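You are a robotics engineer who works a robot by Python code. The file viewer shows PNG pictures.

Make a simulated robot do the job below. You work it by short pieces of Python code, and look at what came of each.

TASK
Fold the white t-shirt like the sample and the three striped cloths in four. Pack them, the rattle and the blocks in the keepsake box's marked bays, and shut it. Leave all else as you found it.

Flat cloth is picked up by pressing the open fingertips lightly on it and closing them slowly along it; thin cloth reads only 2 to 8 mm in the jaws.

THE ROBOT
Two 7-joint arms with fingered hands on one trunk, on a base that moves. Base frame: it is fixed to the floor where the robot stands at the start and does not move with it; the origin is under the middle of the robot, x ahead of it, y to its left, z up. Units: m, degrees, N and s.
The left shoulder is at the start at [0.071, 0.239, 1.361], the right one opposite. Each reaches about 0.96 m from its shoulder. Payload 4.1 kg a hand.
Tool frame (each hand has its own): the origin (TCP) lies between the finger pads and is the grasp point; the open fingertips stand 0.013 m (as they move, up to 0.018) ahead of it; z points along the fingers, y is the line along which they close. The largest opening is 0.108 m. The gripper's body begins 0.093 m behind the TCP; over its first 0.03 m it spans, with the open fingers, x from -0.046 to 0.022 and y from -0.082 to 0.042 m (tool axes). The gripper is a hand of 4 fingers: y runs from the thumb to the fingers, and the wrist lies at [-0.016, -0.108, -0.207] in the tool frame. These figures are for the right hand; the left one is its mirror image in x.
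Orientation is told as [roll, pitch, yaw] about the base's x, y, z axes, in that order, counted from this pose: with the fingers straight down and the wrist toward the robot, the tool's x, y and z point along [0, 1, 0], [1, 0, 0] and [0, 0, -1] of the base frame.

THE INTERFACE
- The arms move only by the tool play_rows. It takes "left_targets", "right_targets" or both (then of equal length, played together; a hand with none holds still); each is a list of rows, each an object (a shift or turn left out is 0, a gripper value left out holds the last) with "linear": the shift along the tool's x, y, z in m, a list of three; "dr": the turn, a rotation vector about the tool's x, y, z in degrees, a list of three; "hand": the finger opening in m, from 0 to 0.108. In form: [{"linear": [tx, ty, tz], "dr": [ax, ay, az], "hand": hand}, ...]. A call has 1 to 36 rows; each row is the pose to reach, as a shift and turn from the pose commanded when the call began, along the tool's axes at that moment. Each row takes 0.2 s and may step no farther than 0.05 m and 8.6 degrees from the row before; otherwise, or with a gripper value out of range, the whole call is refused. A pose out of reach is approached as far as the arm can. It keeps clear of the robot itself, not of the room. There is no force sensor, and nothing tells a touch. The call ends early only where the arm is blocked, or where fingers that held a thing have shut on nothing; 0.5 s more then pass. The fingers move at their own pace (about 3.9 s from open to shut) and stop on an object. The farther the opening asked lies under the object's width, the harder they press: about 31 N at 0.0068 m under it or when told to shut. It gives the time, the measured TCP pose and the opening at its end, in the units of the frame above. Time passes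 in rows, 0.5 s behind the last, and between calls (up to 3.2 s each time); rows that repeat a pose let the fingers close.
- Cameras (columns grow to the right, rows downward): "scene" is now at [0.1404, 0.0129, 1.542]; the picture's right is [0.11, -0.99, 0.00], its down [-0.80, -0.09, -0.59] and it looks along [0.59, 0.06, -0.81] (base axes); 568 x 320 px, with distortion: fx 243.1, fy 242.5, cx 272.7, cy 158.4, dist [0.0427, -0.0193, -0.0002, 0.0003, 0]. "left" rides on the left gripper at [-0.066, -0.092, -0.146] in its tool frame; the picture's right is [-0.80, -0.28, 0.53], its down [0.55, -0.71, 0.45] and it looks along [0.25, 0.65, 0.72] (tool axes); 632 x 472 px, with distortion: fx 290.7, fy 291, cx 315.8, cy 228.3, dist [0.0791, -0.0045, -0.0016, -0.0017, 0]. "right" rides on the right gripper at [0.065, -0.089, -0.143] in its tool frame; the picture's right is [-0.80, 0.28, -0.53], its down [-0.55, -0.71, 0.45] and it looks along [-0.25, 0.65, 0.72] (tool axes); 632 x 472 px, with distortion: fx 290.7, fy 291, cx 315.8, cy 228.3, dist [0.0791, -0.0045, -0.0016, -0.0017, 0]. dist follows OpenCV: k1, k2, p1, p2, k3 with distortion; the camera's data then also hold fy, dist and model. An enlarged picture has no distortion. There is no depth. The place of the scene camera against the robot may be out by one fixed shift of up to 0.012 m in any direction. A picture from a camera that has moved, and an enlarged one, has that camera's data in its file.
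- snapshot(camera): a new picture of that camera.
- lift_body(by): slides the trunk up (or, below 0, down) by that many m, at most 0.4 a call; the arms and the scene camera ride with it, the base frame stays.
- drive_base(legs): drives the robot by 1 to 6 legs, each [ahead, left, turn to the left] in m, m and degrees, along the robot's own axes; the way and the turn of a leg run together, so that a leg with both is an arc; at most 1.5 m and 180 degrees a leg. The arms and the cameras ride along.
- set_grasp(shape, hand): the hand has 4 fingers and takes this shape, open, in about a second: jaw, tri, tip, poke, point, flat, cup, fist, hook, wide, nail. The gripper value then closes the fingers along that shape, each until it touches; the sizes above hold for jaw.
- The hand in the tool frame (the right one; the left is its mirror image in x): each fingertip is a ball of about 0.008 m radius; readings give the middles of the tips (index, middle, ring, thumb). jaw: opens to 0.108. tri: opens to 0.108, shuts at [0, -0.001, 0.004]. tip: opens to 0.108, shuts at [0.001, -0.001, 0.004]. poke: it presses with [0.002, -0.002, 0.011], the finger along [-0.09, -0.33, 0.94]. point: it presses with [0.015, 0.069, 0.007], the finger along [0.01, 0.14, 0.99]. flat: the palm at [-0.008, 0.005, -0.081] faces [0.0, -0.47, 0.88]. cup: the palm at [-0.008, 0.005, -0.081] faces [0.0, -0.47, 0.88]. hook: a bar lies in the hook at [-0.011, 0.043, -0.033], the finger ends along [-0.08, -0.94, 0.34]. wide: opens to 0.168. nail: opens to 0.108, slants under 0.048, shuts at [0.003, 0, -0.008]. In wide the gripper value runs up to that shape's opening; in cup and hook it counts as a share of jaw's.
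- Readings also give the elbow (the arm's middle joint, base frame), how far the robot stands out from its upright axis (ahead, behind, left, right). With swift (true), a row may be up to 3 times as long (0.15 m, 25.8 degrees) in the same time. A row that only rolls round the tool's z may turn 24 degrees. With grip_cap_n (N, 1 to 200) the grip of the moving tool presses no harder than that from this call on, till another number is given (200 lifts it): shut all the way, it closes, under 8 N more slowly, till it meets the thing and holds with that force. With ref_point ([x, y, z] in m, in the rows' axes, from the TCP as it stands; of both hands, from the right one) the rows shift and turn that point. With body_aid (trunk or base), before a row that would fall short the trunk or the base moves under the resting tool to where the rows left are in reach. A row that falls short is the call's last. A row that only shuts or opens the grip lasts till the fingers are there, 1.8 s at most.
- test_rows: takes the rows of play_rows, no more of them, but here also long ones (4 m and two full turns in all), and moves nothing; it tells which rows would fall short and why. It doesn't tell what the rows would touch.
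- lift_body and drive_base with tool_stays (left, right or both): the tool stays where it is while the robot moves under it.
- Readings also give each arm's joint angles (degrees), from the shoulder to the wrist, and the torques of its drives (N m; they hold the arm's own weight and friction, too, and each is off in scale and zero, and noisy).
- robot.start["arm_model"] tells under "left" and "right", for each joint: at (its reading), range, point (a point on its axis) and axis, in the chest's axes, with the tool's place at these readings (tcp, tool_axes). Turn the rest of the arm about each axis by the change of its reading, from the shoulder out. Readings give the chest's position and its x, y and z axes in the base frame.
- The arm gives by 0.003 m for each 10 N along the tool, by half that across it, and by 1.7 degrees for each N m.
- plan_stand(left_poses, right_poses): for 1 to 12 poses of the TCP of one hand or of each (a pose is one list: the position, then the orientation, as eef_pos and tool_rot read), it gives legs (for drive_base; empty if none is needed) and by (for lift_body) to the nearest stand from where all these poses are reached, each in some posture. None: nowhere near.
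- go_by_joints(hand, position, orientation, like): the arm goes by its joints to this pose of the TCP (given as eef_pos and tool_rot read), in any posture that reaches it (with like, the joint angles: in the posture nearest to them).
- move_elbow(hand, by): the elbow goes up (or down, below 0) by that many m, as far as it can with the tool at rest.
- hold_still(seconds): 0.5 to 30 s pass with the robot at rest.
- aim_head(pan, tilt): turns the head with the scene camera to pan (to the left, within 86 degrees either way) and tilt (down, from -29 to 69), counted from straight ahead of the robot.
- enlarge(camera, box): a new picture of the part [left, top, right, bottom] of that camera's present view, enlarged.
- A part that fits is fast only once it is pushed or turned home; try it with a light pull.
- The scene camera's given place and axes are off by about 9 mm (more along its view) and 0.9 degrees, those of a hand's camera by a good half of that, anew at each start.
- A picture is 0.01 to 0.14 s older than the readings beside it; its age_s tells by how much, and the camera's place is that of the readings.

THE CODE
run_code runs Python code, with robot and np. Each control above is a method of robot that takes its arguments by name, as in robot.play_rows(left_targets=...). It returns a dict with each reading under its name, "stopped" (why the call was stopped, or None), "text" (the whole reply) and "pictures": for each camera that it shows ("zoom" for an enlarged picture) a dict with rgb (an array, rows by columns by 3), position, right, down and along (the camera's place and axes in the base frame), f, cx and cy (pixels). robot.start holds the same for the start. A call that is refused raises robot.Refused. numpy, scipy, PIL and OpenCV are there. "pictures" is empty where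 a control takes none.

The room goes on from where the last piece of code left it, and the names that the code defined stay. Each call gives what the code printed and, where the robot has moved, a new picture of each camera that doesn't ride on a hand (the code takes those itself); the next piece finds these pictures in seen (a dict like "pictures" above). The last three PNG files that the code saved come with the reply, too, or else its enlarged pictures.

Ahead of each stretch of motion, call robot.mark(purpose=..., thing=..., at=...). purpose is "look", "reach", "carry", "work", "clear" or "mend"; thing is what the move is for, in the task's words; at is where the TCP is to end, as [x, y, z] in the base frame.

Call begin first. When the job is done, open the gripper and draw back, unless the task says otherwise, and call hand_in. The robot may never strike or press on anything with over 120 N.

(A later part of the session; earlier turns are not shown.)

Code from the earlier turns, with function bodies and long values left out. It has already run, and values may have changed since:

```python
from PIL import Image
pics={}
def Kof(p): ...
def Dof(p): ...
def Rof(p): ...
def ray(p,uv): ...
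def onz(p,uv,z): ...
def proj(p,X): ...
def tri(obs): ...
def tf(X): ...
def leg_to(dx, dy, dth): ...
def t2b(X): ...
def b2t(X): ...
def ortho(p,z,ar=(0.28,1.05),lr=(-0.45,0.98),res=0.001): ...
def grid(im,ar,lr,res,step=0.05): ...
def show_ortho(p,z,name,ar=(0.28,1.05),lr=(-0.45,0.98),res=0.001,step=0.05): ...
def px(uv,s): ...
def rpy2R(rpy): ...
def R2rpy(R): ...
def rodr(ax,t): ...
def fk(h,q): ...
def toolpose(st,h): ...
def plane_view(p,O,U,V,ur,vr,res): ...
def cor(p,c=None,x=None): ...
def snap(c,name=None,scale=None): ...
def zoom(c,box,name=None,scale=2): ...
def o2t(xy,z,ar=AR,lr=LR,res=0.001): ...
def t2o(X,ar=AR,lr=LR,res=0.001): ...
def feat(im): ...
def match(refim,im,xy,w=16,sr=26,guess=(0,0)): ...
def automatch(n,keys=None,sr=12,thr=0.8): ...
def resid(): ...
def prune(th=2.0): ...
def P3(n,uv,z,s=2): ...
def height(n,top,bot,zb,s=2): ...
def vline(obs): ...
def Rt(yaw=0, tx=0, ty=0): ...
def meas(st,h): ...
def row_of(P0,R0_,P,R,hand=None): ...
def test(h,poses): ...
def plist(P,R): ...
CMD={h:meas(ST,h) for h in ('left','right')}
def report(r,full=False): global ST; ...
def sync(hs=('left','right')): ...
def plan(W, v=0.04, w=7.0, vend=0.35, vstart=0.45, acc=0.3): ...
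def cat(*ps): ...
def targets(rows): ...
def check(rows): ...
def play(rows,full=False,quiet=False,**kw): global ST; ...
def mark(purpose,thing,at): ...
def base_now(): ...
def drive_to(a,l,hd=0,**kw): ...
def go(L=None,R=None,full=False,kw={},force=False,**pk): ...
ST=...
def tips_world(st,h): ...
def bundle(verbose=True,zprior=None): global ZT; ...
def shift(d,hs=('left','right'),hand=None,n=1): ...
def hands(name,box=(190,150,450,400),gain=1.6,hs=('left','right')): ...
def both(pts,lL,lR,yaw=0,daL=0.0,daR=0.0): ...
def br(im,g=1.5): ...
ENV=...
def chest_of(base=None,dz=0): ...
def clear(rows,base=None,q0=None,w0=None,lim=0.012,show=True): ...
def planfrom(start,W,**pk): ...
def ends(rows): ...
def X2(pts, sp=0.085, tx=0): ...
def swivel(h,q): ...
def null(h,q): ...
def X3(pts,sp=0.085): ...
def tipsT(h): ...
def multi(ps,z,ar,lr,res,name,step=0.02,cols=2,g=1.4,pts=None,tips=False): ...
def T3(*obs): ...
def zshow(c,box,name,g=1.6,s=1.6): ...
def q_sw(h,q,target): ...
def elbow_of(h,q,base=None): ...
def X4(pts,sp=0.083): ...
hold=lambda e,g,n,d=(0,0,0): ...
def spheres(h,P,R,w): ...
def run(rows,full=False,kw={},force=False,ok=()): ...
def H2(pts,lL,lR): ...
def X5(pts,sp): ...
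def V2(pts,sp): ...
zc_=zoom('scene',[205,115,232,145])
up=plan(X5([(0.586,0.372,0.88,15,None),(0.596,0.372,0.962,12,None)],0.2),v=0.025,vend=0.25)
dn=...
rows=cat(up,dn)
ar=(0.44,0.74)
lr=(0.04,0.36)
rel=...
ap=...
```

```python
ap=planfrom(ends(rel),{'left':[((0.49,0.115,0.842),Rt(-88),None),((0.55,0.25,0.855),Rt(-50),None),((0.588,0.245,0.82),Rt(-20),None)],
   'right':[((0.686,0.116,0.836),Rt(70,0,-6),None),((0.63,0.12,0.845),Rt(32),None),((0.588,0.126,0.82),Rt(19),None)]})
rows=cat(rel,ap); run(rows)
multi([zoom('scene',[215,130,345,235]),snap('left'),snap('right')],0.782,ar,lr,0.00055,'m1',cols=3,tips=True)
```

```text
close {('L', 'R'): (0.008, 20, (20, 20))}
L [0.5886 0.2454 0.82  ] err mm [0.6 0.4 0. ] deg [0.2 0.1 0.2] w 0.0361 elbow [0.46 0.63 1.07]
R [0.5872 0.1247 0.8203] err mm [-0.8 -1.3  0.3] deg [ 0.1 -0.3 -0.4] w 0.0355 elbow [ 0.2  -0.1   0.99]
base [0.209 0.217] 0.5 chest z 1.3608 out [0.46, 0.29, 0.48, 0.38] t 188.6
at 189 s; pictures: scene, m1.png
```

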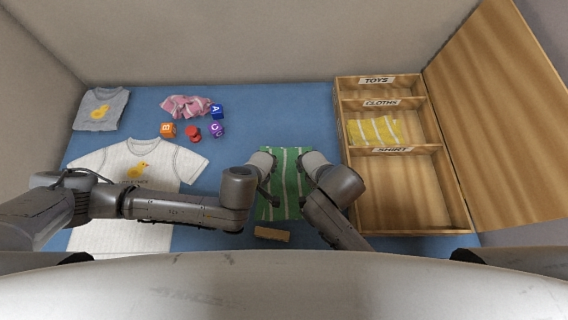

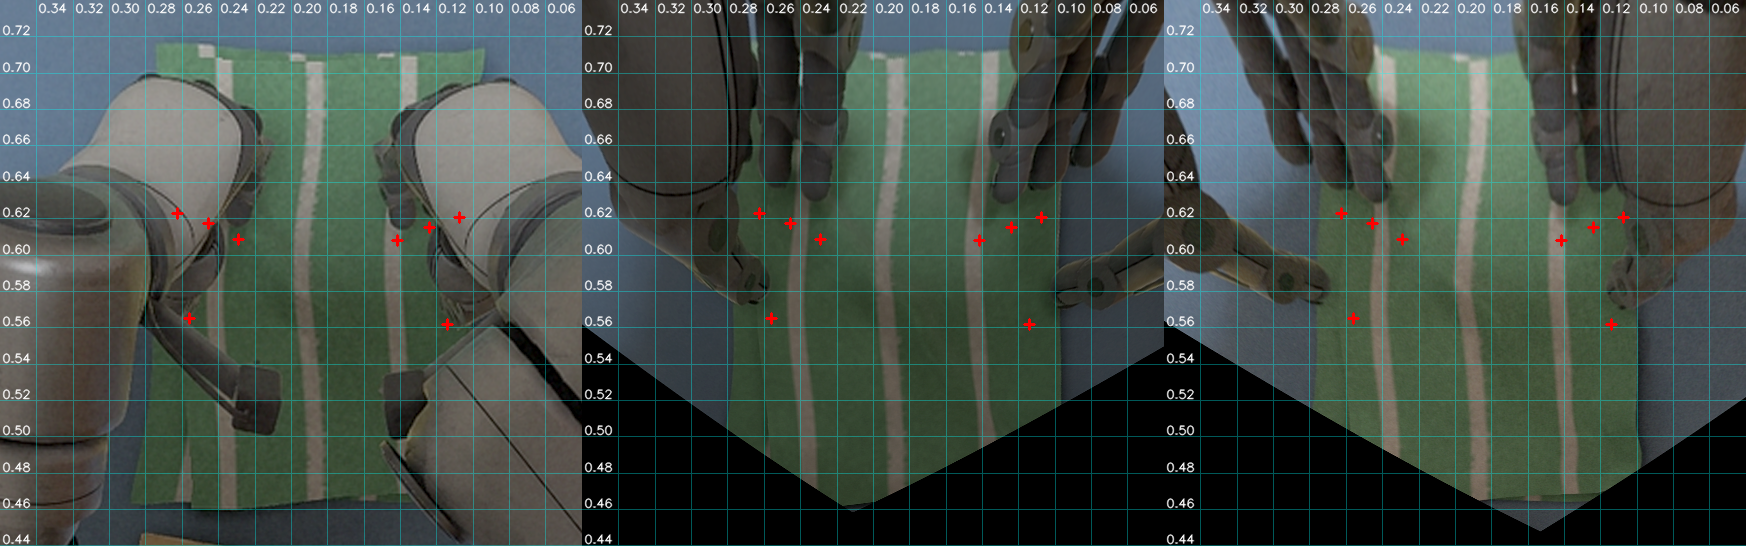

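```python
mark('work','green striped cloth',(0.61,0.115,0.935))
dn=plan({'left':[((0.594,0.243,0.7915),None,None)],'right':[((0.597,0.125,0.7915),None,None)]},v=0.015,vend=0.2)
run(dn); play(shift((0,0,0),hand=0,n=1),full=True)
up=plan(V2([(0.598,0.184,0.85,-22,18,0,None),(0.615,0.175,0.94,-26,14,0,None)],0.12),v=0.022)
run(up); print(swivel('right',ST['right_joint angles']))
zshow('left',[200,80,560,420],'zb',g=1.7);_=zshow('right',[60,100,400,420],'zc',g=1.7)
```

```text
close {('L', 'R'): (0.007, 4, (20, 20))}
L [0.595  0.2439 0.7937] err mm [1.  0.9 2.2] deg [-0.   0.2  0.1] w 0.0364 elbow [0.46 0.62 1.06]
R [0.5956 0.1243 0.7939] err mm [-1.4 -0.7  2.4] deg [ 0.1 -0.3 -0.5] w 0.0356 elbow [ 0.21 -0.09  0.99]
base [0.209 0.217] 0.5 chest z 1.361 out [0.46, 0.29, 0.48, 0.38] t 190.0
L [0.5948 0.2423 0.7952] err mm [ 0.8 -0.7  3.7] deg [-0.1 -0.2  0.2] w 0.0 elbow [0.46 0.62 1.06]
   q [27.7, 32.6, -92.1, 111.2, -12.3, -70.0, 85.3] tau [8.34, 4.62, 2.57, 4.28, -0.22, -0.42, -0.13] 
   tips [[-0.0093, 0.004, 0.0053], [0.0072, 0.0036, 0.0042], [0.0273, 0.0002, -0.0001], [-0.0013, -0.0088, 0.0041]]
R [0.5961 0.1251 0.794 ] err mm [-0.9  0.1  2.5] deg [-0.  -0.2 -0.4] w 0.0 elbow [ 0.21 -0.09  0.99]
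   q [-13.3, 13.9, -42.4, 113.6, -13.0, -60.4, 24.6] tau [1.94, 1.04, 0.81, 6.06, -1.0, -0.01, -0.14] 
   tips [[0.0084, 0.0048, 0.0053], [-0.013, 0.0009, 0.0031], [-0.0271, -0.0004, 0.0008], [0.0007, -0.006, 0.0032]]
base [0.209 0.217] 0.5 chest z 1.3608 out [0.44, 0.29, 0.48, 0.38] t 192.5
close {('L', 'R'): (0.008, 0, (20, 20))}
L [0.6152 0.2354 0.9404] err mm [0.2 0.4 0.4] deg [ 0.1 -0.2  0.2] w 0.0 elbow [0.52 0.63 1.12]
R [0.6144 0.1151 0.9412] err mm [-0.6  0.1  1.2] deg [ 0.   0.3 -0.2] w 0.0 elbow [ 0.27 -0.09  0.98]
base [0.209 0.217] 0.5 chest z 1.3604 out [0.47, 0.29, 0.49, 0.38] t 194.9
10.482690416683184
at 195 s; pictures: scene, zb.png, zc.png
```

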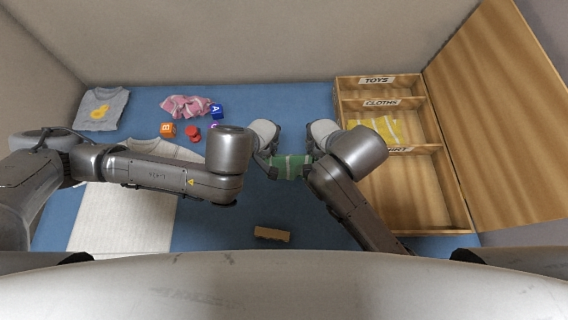

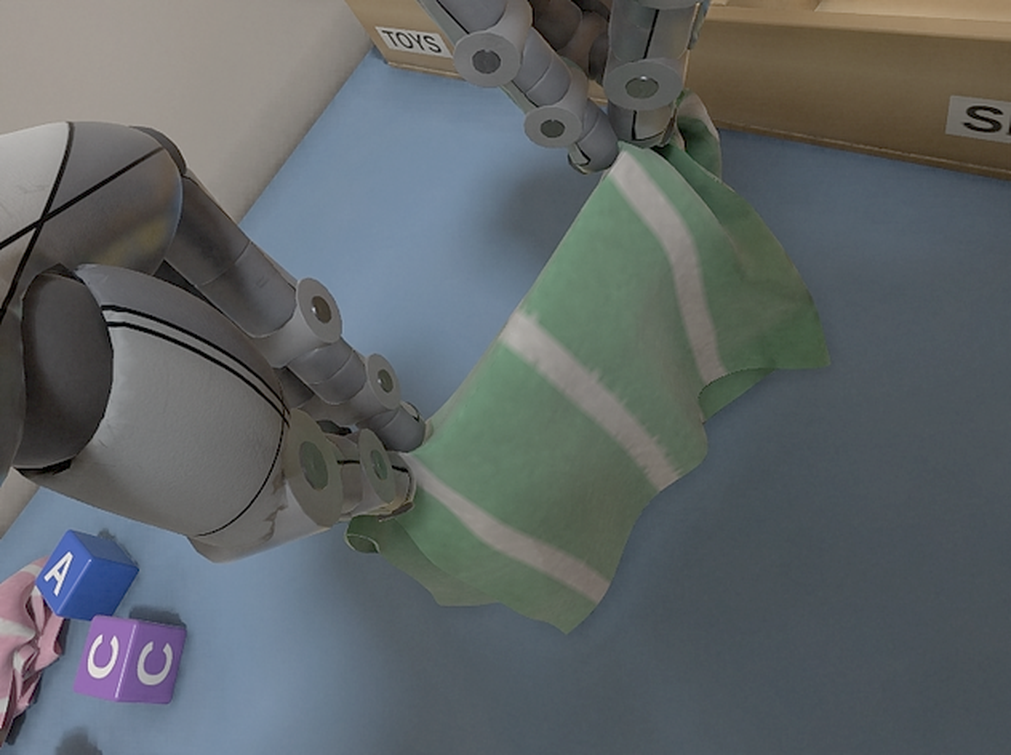

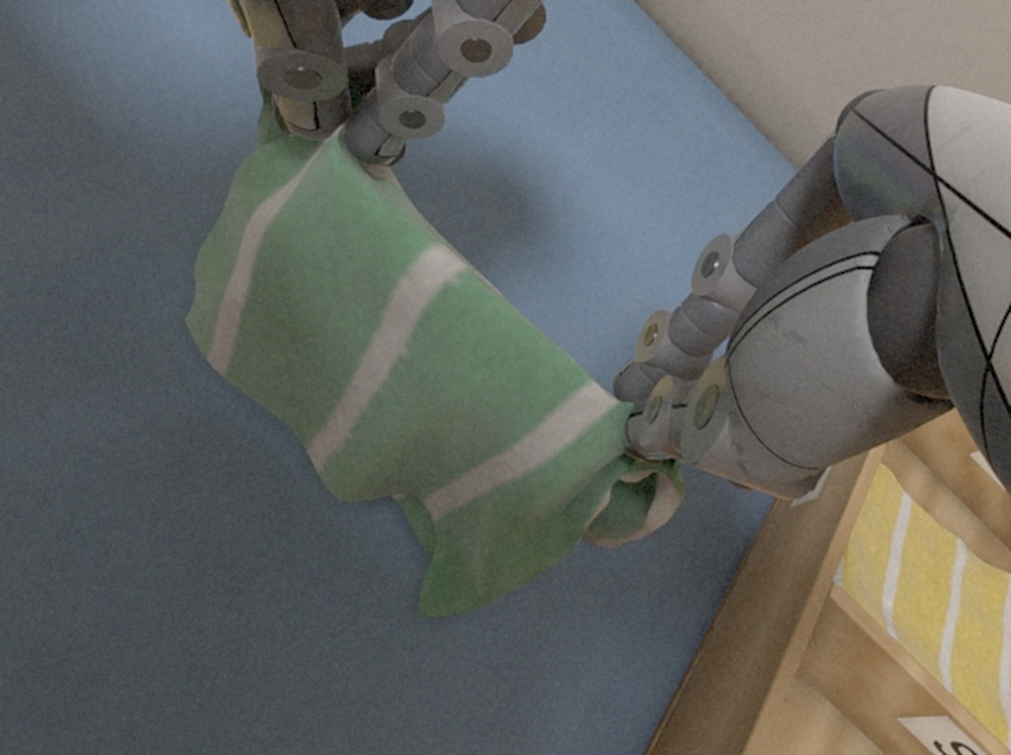

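```python
for a,b in [((603,592),(217,365)),((668,480),(317,463)),((715,375),(432,512)),((830,366),(420,613)),((567,633),(186,318))]:
    print(T3(('zb',a,1.6),('zc',b,1.6)))
lc=-0.125;yR=-4;yL=-42
def bay_back(z0):
    car=plan(V2([(0.68,0.08,1.005,-32,4,2,None),(0.78,lc+0.03,1.0,yL+1,yR+1,8,None),(0.815,lc,0.945+z0,yL,yR,12,None),(0.86,lc,0.918+z0,yL,yR,18,None)],0.12),v=0.035,vend=0.2)
    return car
car=bay_back(0.008); print(check(car)); _=clear(car)
```

```text
(array([0.5832, 0.2306, 0.8195]), [[2.0, 1.4], [2.0, -1.6]])
(array([0.5843, 0.1824, 0.8189]), [[6.3, 3.3], [5.0, -5.4]])
(array([0.5925, 0.1406, 0.8273]), [[0.9, 0.5], [0.8, -0.8]])
(array([0.5648, 0.1195, 0.825 ]), [[-1.5, -0.8], [-1.2, 1.2]])
(array([0.5868, 0.2507, 0.8184]), [[0.2, 0.2], [0.2, -0.2]])
(16, ['every row is in reach'])
left ik worst [ 0.     0.003 13.   ] q end [ 58.  -3. -80.  58.   7. -34.  65.] elbow end [0.59 0.35 1.15] l range [0.35 0.63]
right ik worst [ 0.     0.011 15.   ] q end [  8.  22.  -2. 100.  10. -52.  15.] elbow end [ 0.36 -0.16  1.01] l range [-0.19 -0.09]
close: {('L', 'R'): (0.009, 2, (20, 20))}
at 196 s; pictures: scene
```

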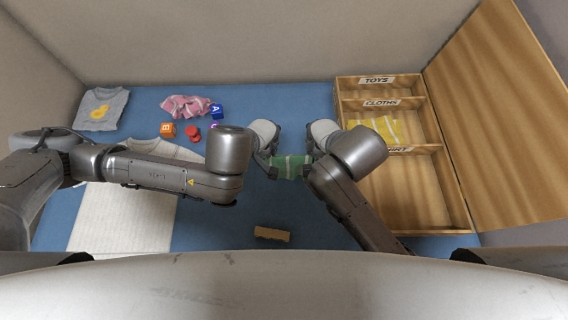

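```python
mark('carry','green striped cloth',(0.815,-0.185,0.862))
car=plan(V2([(0.67,0.08,1.005,-32,4,0,None),(0.745,lc+0.03,1.005,yL+1,yR+1,0,None),(0.735,lc,0.952,yL,yR,0,None),(0.685,lc,0.936,yL,yR,-3,None)],0.12),v=0.035,vend=0.2)
clear(car); run(car)
zshow('left',[200,80,560,420],'zb',g=1.7);_=zshow('right',[60,100,400,420],'zc',g=1.7)
```

```text
left ik worst [ 0.     0.004 14.   ] q end [ 60.  -3. -84.  85.  26. -69.  65.] elbow end [0.6  0.35 1.16] l range [0.35 0.63]
right ik worst [ 0.     0.002 14.   ] q end [ -5.  26.   1. 125.  19. -84.  16.] elbow end [ 0.27 -0.19  1.01] l range [-0.19 -0.09]
close: {('L', 'R'): (0.008, 3, (20, 20))}
close {('L', 'R'): (0.008, 3, (20, 20))}
L [ 0.685  -0.0668  0.9356] err mm [ 0.  -1.8 -0.4] deg [-0.1 -0.1  0.3] w 0.0 elbow [0.62 0.35 1.19]
R [ 0.6862 -0.1863  0.9369] err mm [ 1.2 -1.3  0.9] deg [-0.2  0.2 -0.3] w 0.0 elbow [ 0.27 -0.19  1.01]
base [0.209 0.217] 0.5 chest z 1.3606 out [0.54, 0.29, 0.31, 0.48] t 199.7
at 200 s; pictures: scene, zb.png, zc.png
```

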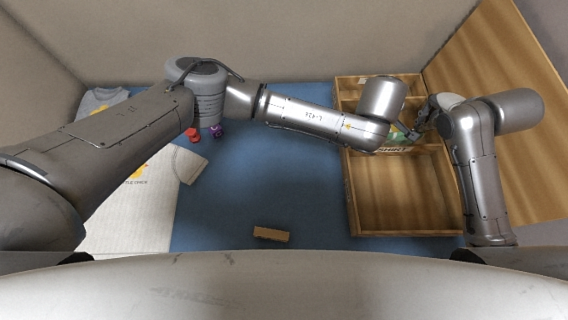

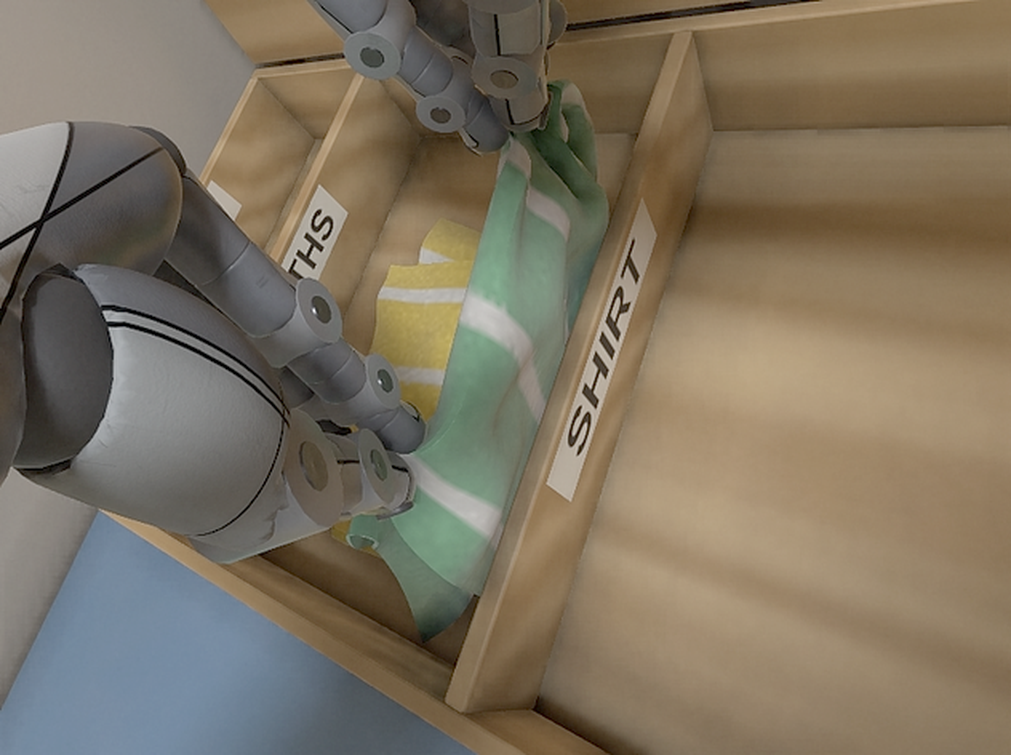

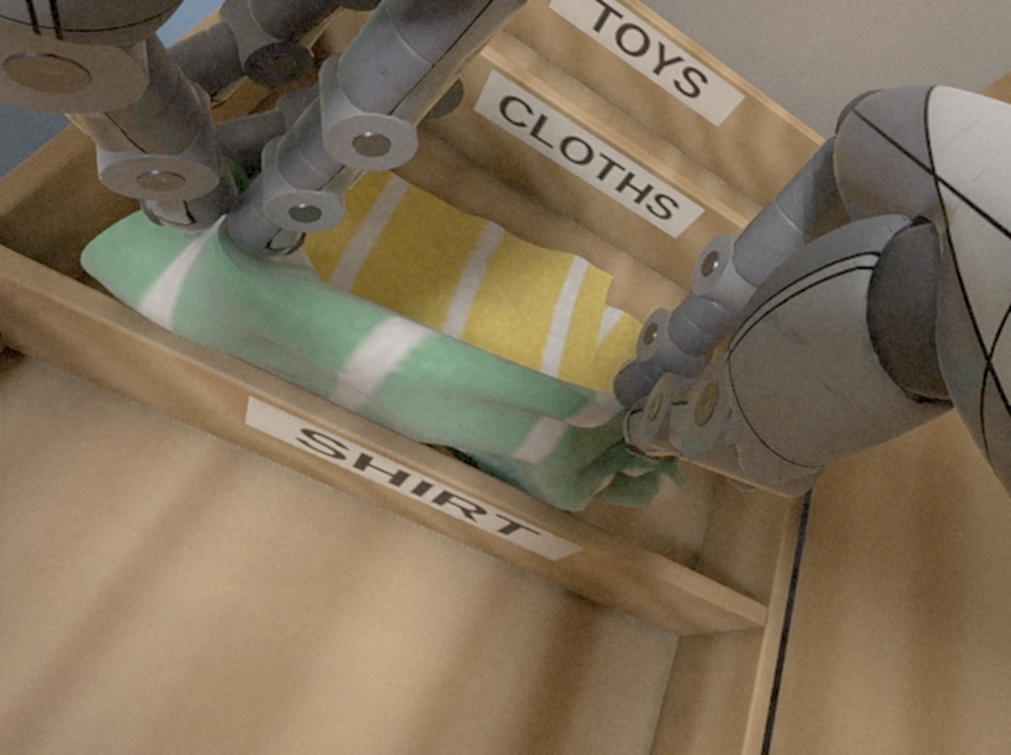

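```python
print(ENV)
print({h:(b2t(CMD[h][0]) if isinstance(CMD[h],(tuple,list)) else CMD[h]) for h in CMD})
```

```text
{'table': ((0.357, 0.985), (-0.35, 0.945), (0.7, 0.779)), 'backwall': ((0.997, 1.3), (-1, 2), (0, 3)), 'leftwall': ((-1, 2), (0.958, 1.3), (0, 3)), 'rightwall': ((-1, 2), (-0.8, -0.357), (0, 3)), 'boxL': ((0.418, 0.957), (-0.008, 0.001), (0.78, 0.85)), 'boxR': ((0.418, 0.957), (-0.298, -0.288), (0.78, 0.85)), 'boxN': ((0.417, 0.425), (-0.298, 0), (0.78, 0.85)), 'boxF': ((0.95, 0.958), (-0.298, 0), (0.78, 0.85)), 'div1': ((0.851, 0.857), (-0.298, 0), (0.78, 0.85)), 'div2': ((0.672, 0.679), (-0.298, 0), (0.78, 0.85)), 'lid1': ((0.415, 0.957), (-0.33, -0.298), (0.85, 0.95)), 'lid2': ((0.415, 0.957), (-0.33, -0.304), (0.95, 1.05)), 'lid3': ((0.415, 0.957), (-0.33, -0.31), (1.05, 1.155)), 'sign': ((0.405, 0.447), (0.175, 0.285), (0.78, 0.806)), 'sample': ((0.775, 0.98), (0.77, 0.945), (0.78, 0.805)), 'A': ((0.83, 0.876), (0.406, 0.452), (0.78, 0.818)), 'B': ((0.755, 0.798), (0.57, 0.613), (0.78, 0.818)), 'C': ((0.725, 0.778), (0.4, 0.453), (0.78, 0.818)), 'rattle': ((0.73, 0.773), (0.478, 0.521), (0.78, 0.833))}
{'left': array([ 0.3735, -0.5779,  0.936 ]), 'right': array([ 0.2794, -0.6522,  0.936 ])}
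at 200 s; pictures: none, as the robot has not moved
```

```python
print(CMD)
s=snap('scene','s0',2)
zshow('scene',(330,100,520,260),'z0')
hands('h0',(100,60,560,460))
```

```text
{'left': (array([ 0.685, -0.065,  0.936]), array([[ 0.6691,  0.7421, -0.0389],
       [ 0.7431, -0.6682,  0.035 ],
       [ 0.    , -0.0523, -0.9986]])), 'right': (array([ 0.685, -0.185,  0.936]), array([[ 0.0698,  0.9962, -0.0522],
       [ 0.9976, -0.0697,  0.0037],
       [-0.    , -0.0523, -0.9986]]))}
at 200 s; pictures: s0.png, z0.png, h0.png
```

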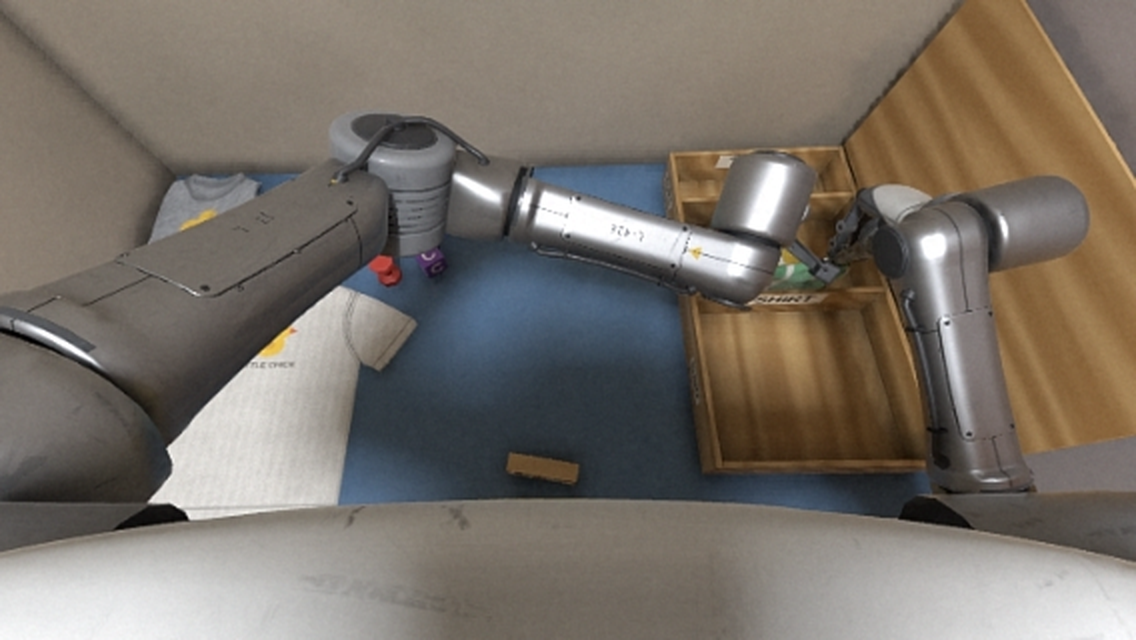

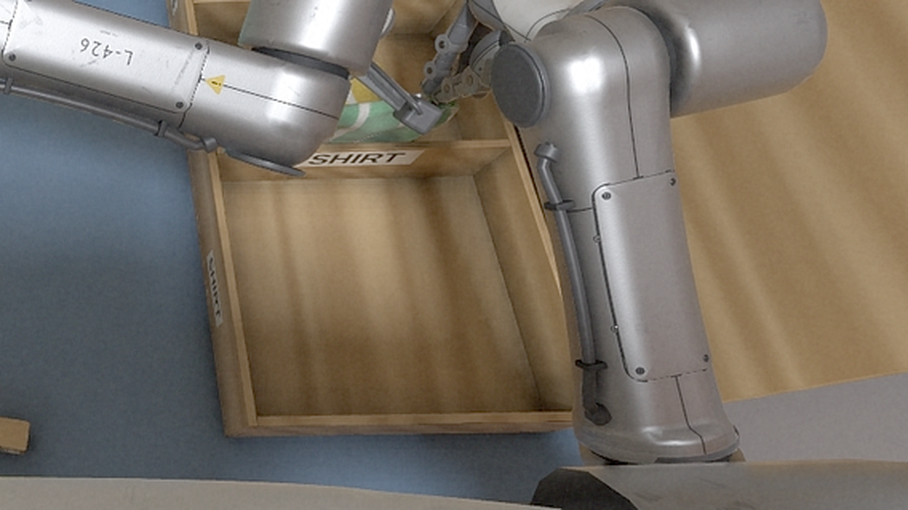

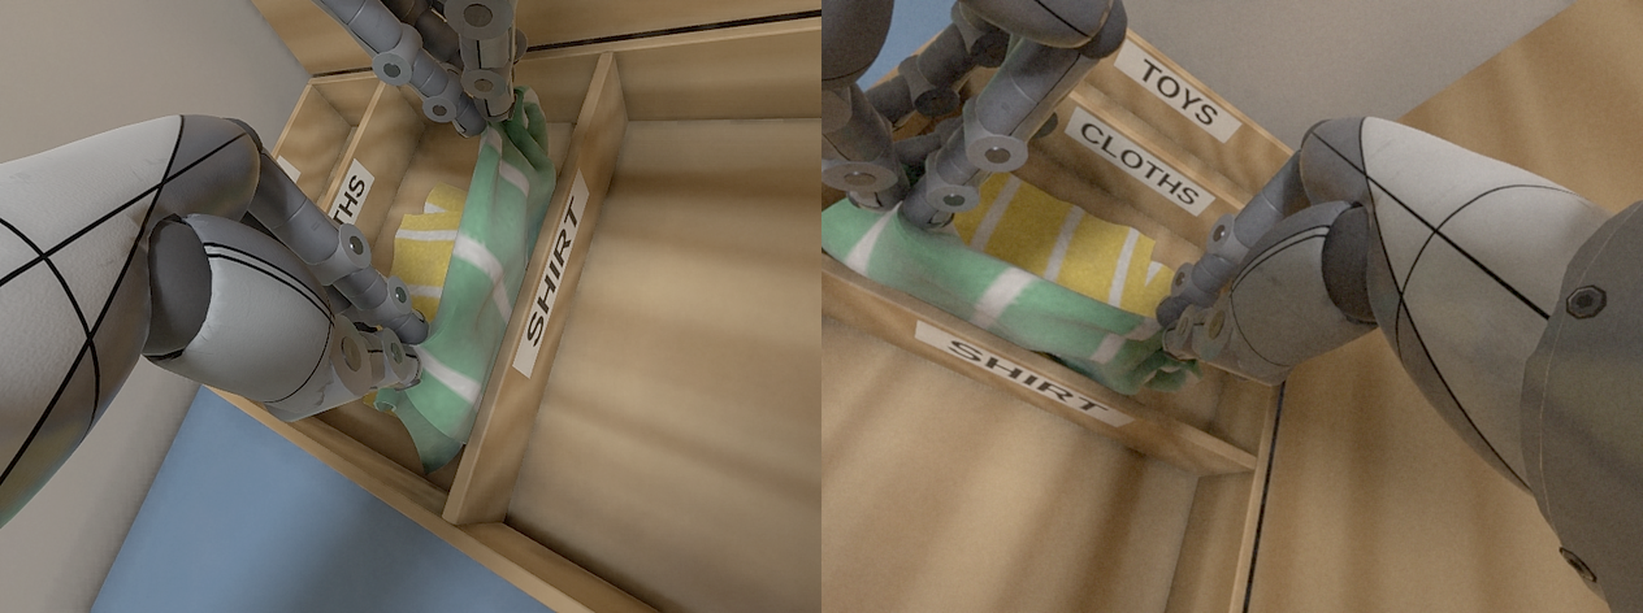

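```python
lc=-0.125
mark('carry','green striped cloth',(0.815,lc,0.862))
W=V2([(0.715,lc,0.927,-41,-3,3,None),(0.775,lc,0.908,-38,0,3,None),(0.80,lc,0.888,-36,2,3,None),(0.814,lc,0.86,-35,3,3,None)],0.12)
rows=plan(W,v=0.018)
print(check(rows)); clear(rows)
```

```text
(11, ['every row is in reach'])
left ik worst [ 0.     0.009 10.   ] q end [ 62.  -8. -92.  53.  26. -43.  69.] elbow end [0.59 0.31 1.17] l range [0.31 0.36]
right ik worst [0.    0.012 9.   ] q end [  7.  24.  -4.  97.  21. -62.   6.] elbow end [ 0.36 -0.18  1.02] l range [-0.19 -0.18]
close: {('left', 'div1'): (0.01, 10, 2)}
at 200 s; pictures: scene
```

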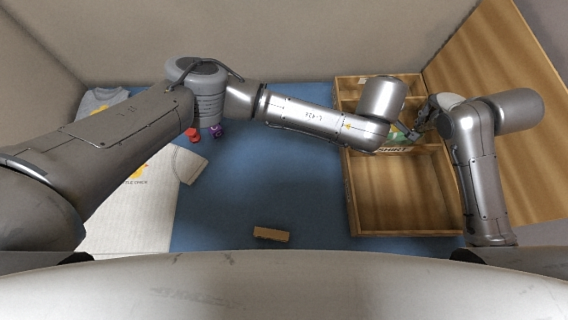

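```python
run(rows)
hands('h0',(100,60,560,460))
zshow('scene',(330,60,490,180),'z0')
```

```text
close {('left', 'div1'): (0.01, 10, 2)}
L [ 0.8136 -0.0672  0.8588] err mm [-0.4 -2.2 -1.2] deg [ 0.1 -0.1  0.3] w 0.0 elbow [0.6  0.31 1.18]
R [ 0.814  -0.1863  0.86  ] err mm [ 0.  -1.3  0. ] deg [0.3 0.2 0. ] w 0.0 elbow [ 0.36 -0.18  1.02]
base [0.209 0.217] 0.5 chest z 1.3604 out [0.66, 0.29, 0.32, 0.47] t 203.1
at 203 s; pictures: scene, h0.png, z0.png
```

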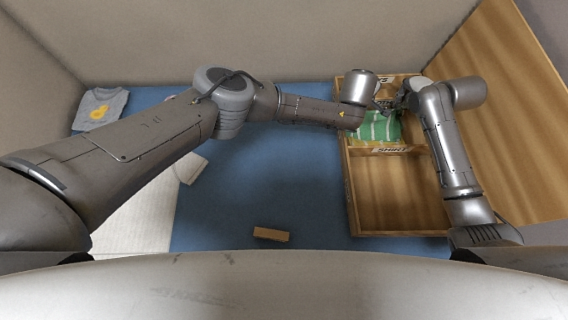

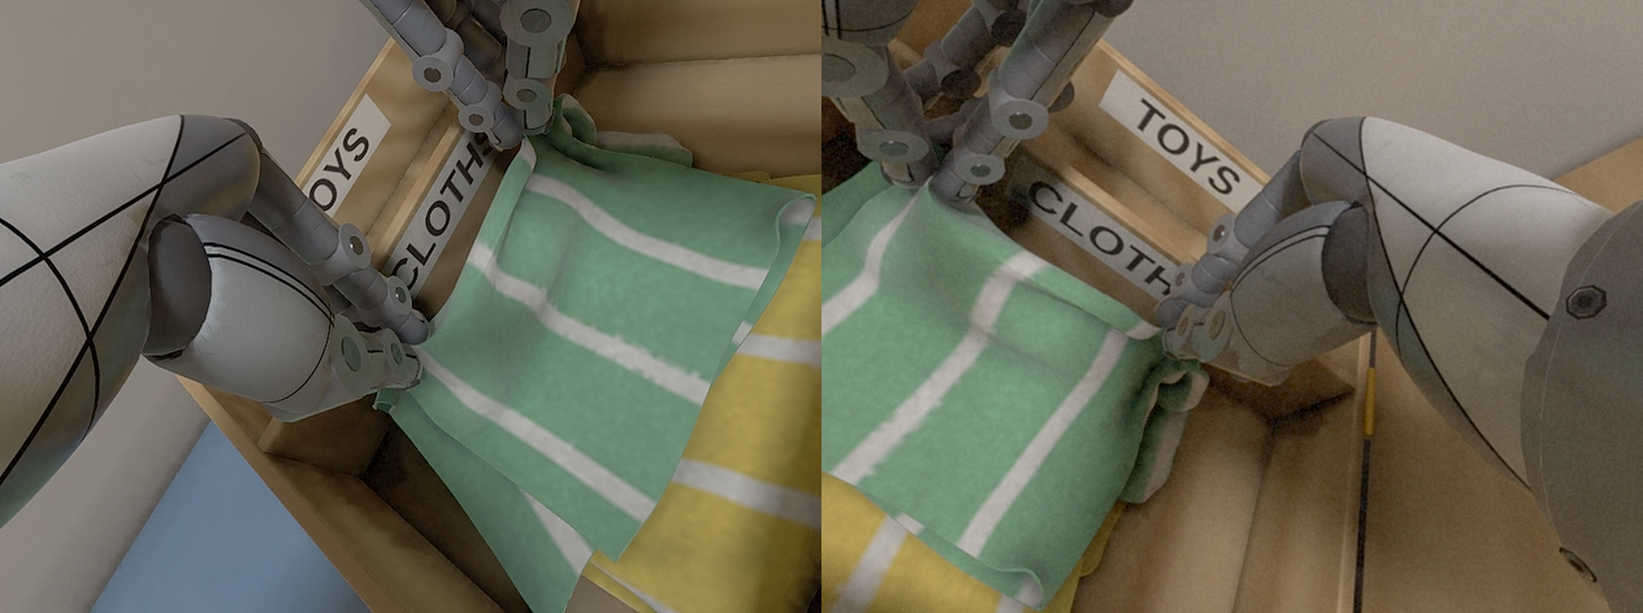

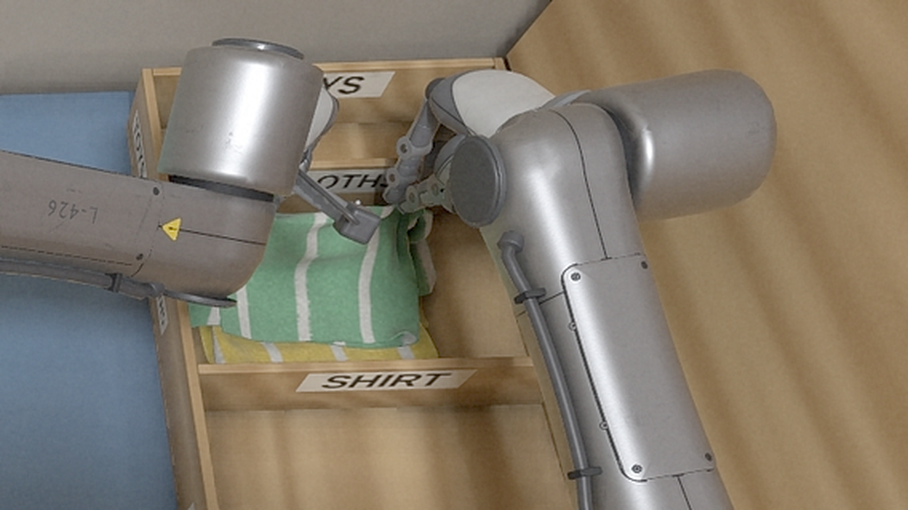

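```python
pl=snap('left','gl'); pr=snap('right','gr')
multi([pics['z0'],pl,pr],0.802,(0.66,0.88),(-0.30,0.02),0.0006,'m0',cols=3,tips=True)
```

```text
at 203 s; pictures: m0.png
```

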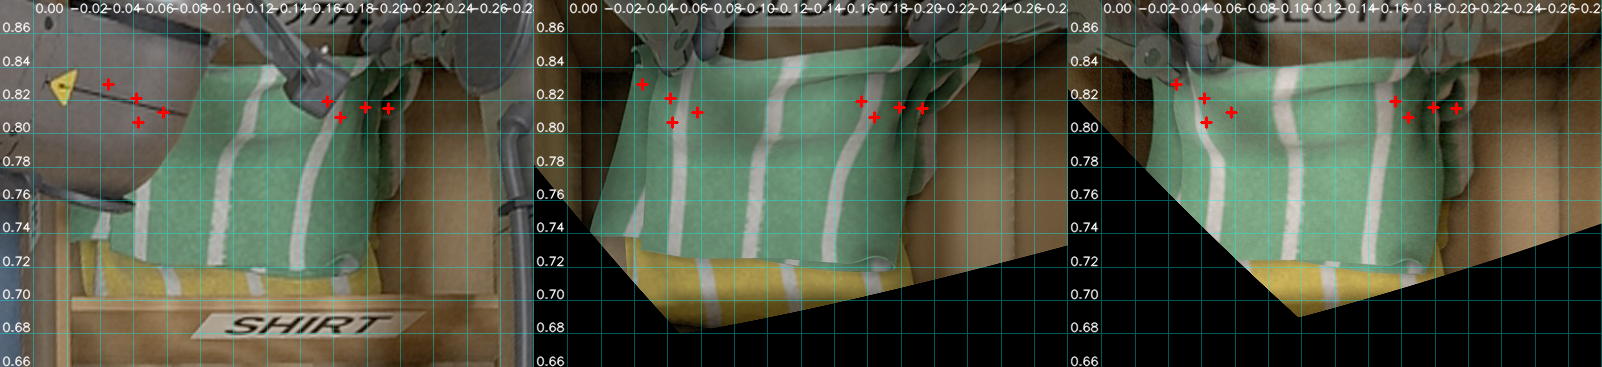

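```python
zshow('right',(290,300,450,460),'zr',g=2.0)
zshow('left',(380,100,600,300),'zl',g=2.0)
zshow('left',(280,300,520,470),'zl2',g=2.0)
```

```text
at 203 s; pictures: zr.png, zl.png, zl2.png
```

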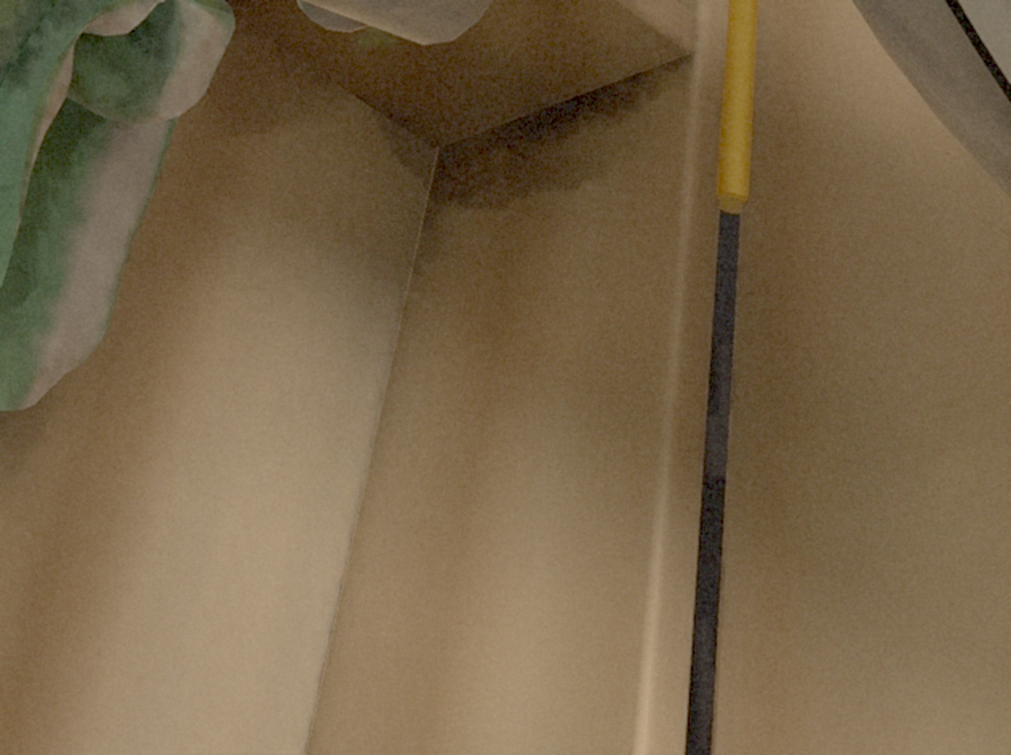

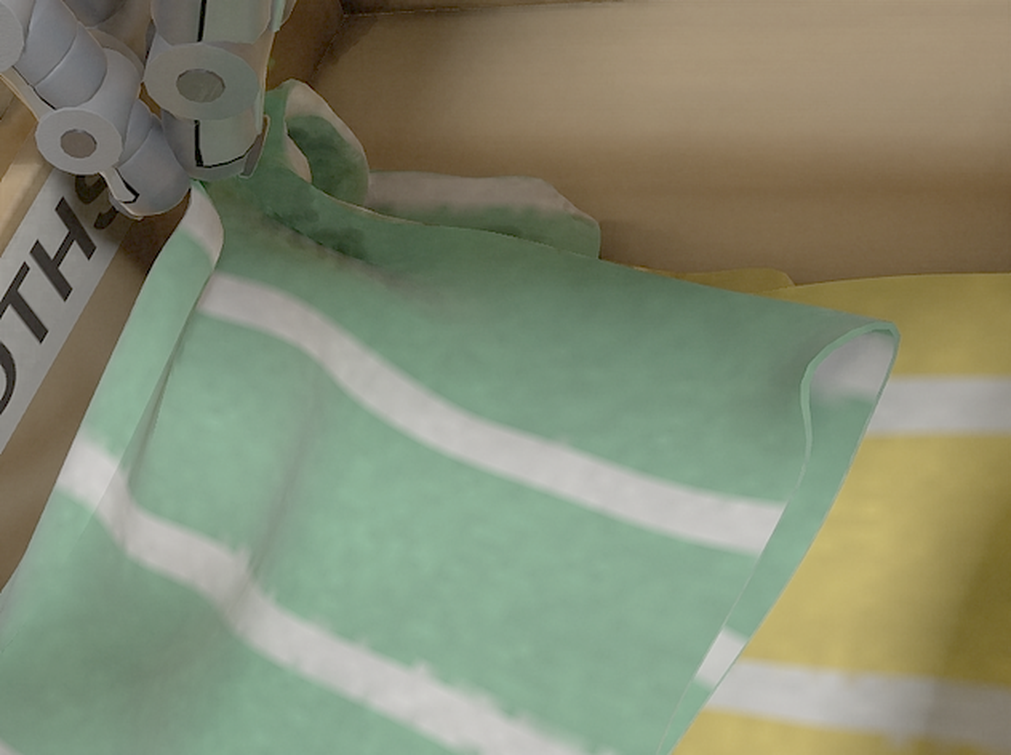

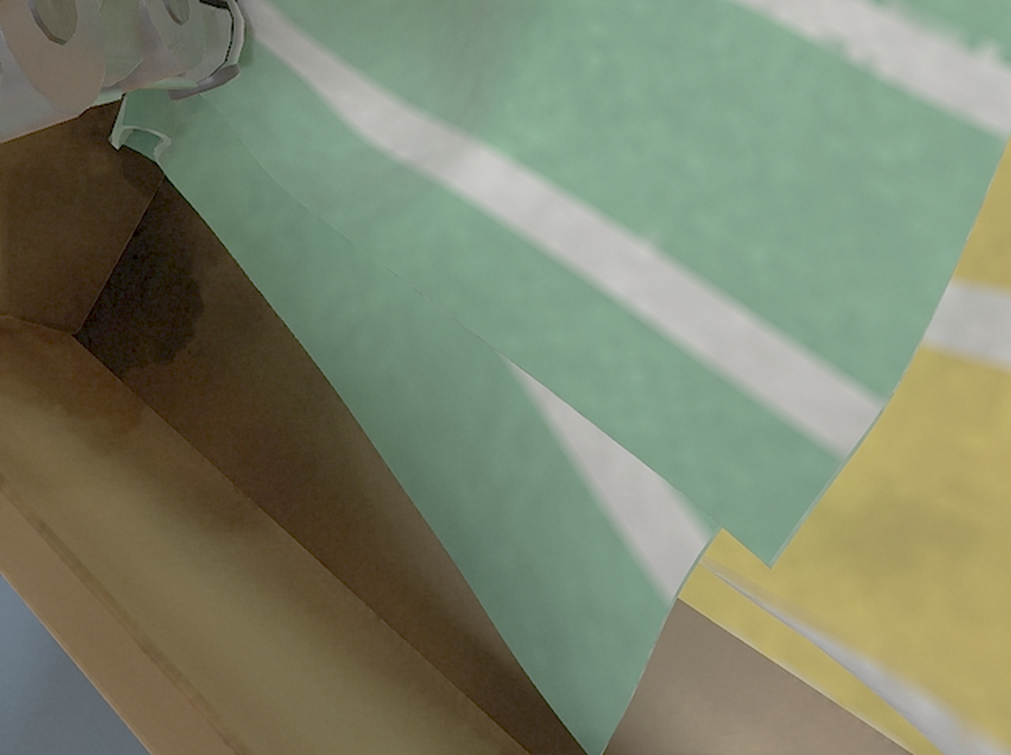

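```python
W=V2([(0.818,lc,0.843,-31,7,6,None)],0.12)
r1=plan(W,v=0.012)
print(check(r1)); clear(r1)
r2=hold(ends(r1),0.03,6,(-0.003,0,0.012))
rows=cat(r1,r2); clear(rows)
```

```text
(4, ['every row is in reach'])
left ik worst [0.    0.014 0.   ] q end [ 62. -10. -98.  49.  21. -40.  81.] elbow end [0.58 0.3  1.16] l range [0.3  0.31]
right ik worst [0.    0.006 0.   ] q end [  6.  25.  -4.  95.  25. -55.   1.] elbow end [ 0.35 -0.19  1.02] l range [-0.19 -0.18]
close: {('left', 'div1'): (0.002, 3, 10), ('right', 'div1'): (0.005, 3, 7)}
left ik worst [0.    0.014 0.   ] q end [ 63.  -8. -97.  53.  21. -43.  81.] elbow end [0.59 0.31 1.17] l range [0.3  0.31]
right ik worst [0.    0.006 0.   ] q end [  6.  26.  -4.  97.  25. -57.   2.] elbow end [ 0.35 -0.19  1.02] l range [-0.19 -0.18]
close: {('left', 'div1'): (-0.003, 7, 2), ('right', 'div1'): (0.004, 8, 2)}
at 203 s; pictures: scene
```

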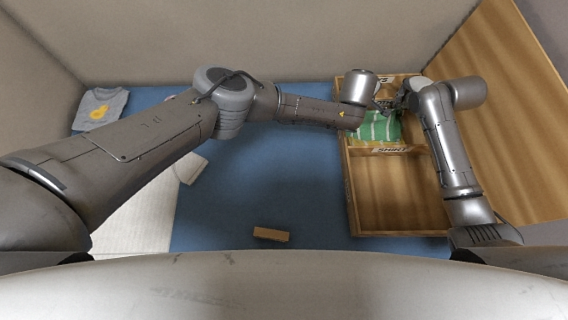

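```python
W=V2([(0.816,lc,0.845,-31,7,6,None)],0.12)
r1=plan(W,v=0.012)
run(r1)
mark('clear','green striped cloth',(0.80,lc,0.92))
r2=hold(ends(r1),0.03,6,(-0.005,0,0.012))
r3=planfrom(ends(r2),V2([(0.806,lc,0.885,-31,7,6,0.034),(0.795,lc+0.01,0.925,-33,5,5,0.034)],0.125),v=0.03)
run(cat(r2,r3))
hands('h0',(100,60,560,460))
zshow('scene',(330,60,490,180),'z0')
```

```text
close {('left', 'div1'): (0.004, 2, 10), ('right', 'div1'): (0.008, 2, 7)}
L [ 0.815  -0.0679  0.8451] err mm [-1.  -2.9  0.1] deg [-0.3  0.1  0.3] w 0.0 elbow [0.58 0.3  1.17]
R [ 0.8163 -0.185   0.845 ] err mm [ 0.3 -0.   0. ] deg [ 0.1  0.  -0.3] w 0.0 elbow [ 0.35 -0.18  1.02]
base [0.209 0.217] 0.5 chest z 1.3606 out [0.66, 0.29, 0.32, 0.48] t 204.9
close {('left', 'div1'): (0.001, 3, 2), ('right', 'div1'): (0.008, 4, 2)}
L [ 0.7942 -0.0524  0.9243] err mm [-0.8  0.1 -0.7] deg [ 0.1 -0.   0.3] w 0.034 elbow [0.63 0.35 1.22]
R [ 0.795 -0.177  0.926] err mm [-0.   0.5  1. ] deg [-0.2  0.1 -0.3] w 0.0349 elbow [ 0.34 -0.2   1.02]
base [0.209 0.217] 0.5 chest z 1.3599 out [0.66, 0.29, 0.31, 0.49] t 208.3
at 208 s; pictures: scene, h0.png, z0.png
```

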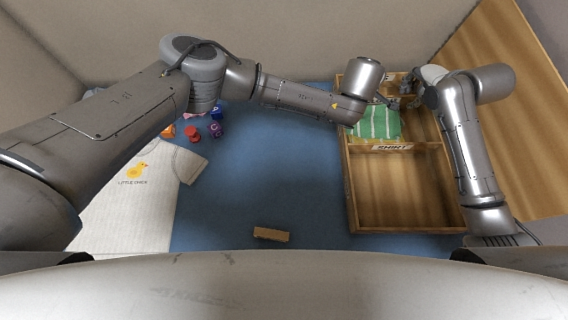

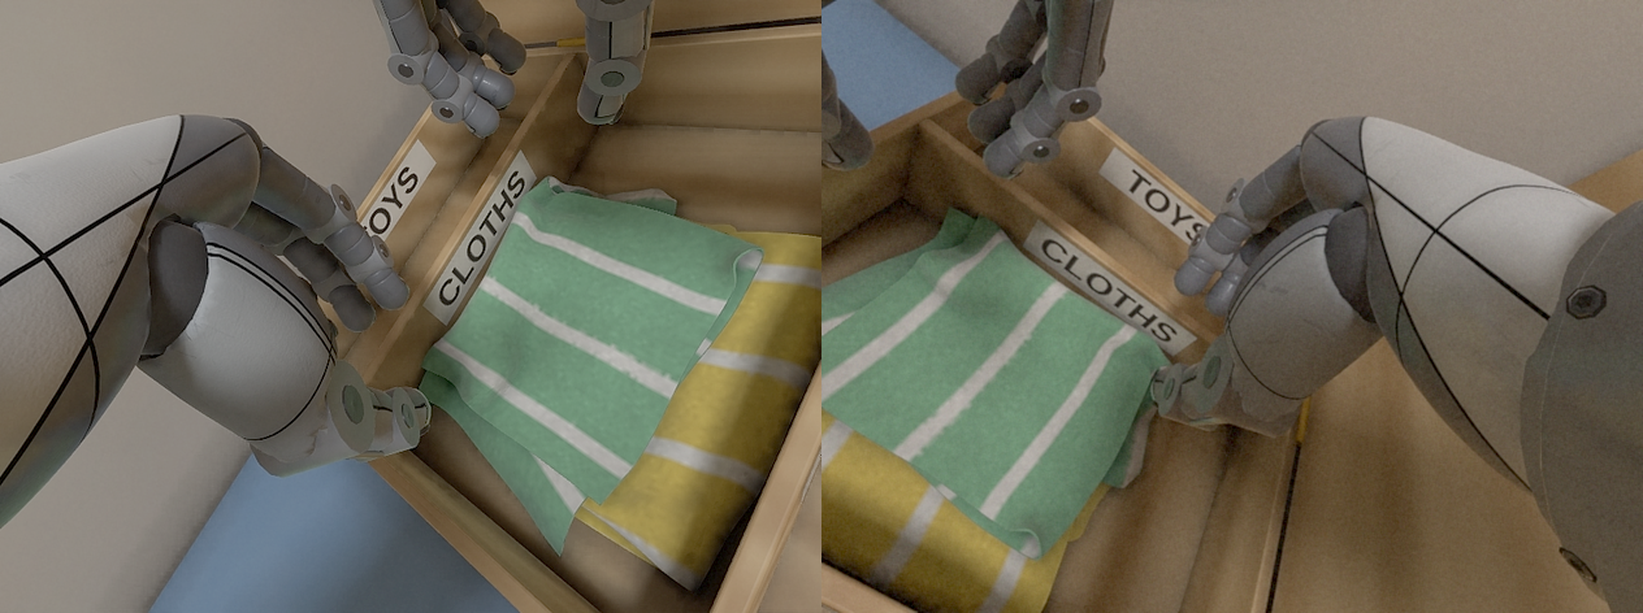

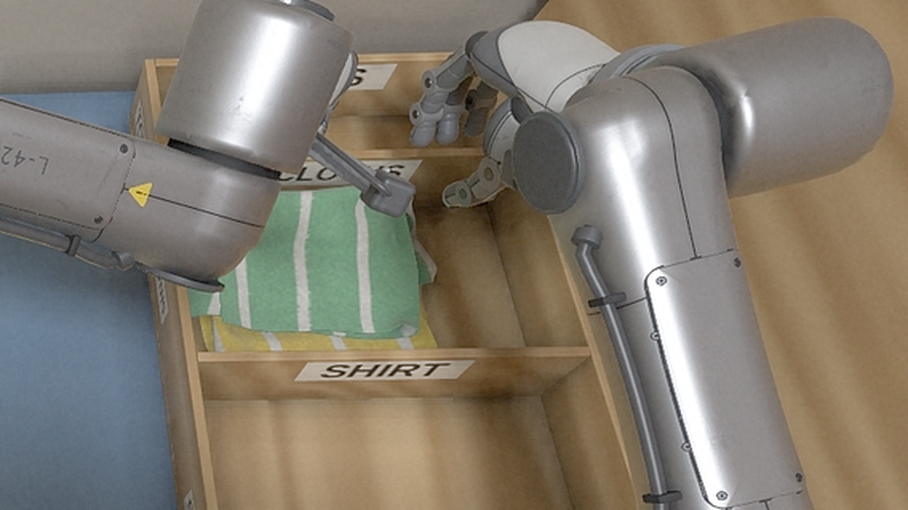

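```python
pl=snap('left','gl'); pr=snap('right','gr')
multi([pics['z0'],pl,pr],0.805,(0.66,0.88),(-0.30,0.02),0.0006,'m0',cols=3,g=1.8)
zshow('right',(220,270,330,380),'zr',g=2.0)
zshow('left',(380,150,560,290),'zl',g=2.0)
```

```text
at 208 s; pictures: m0.png, zr.png, zl.png
```

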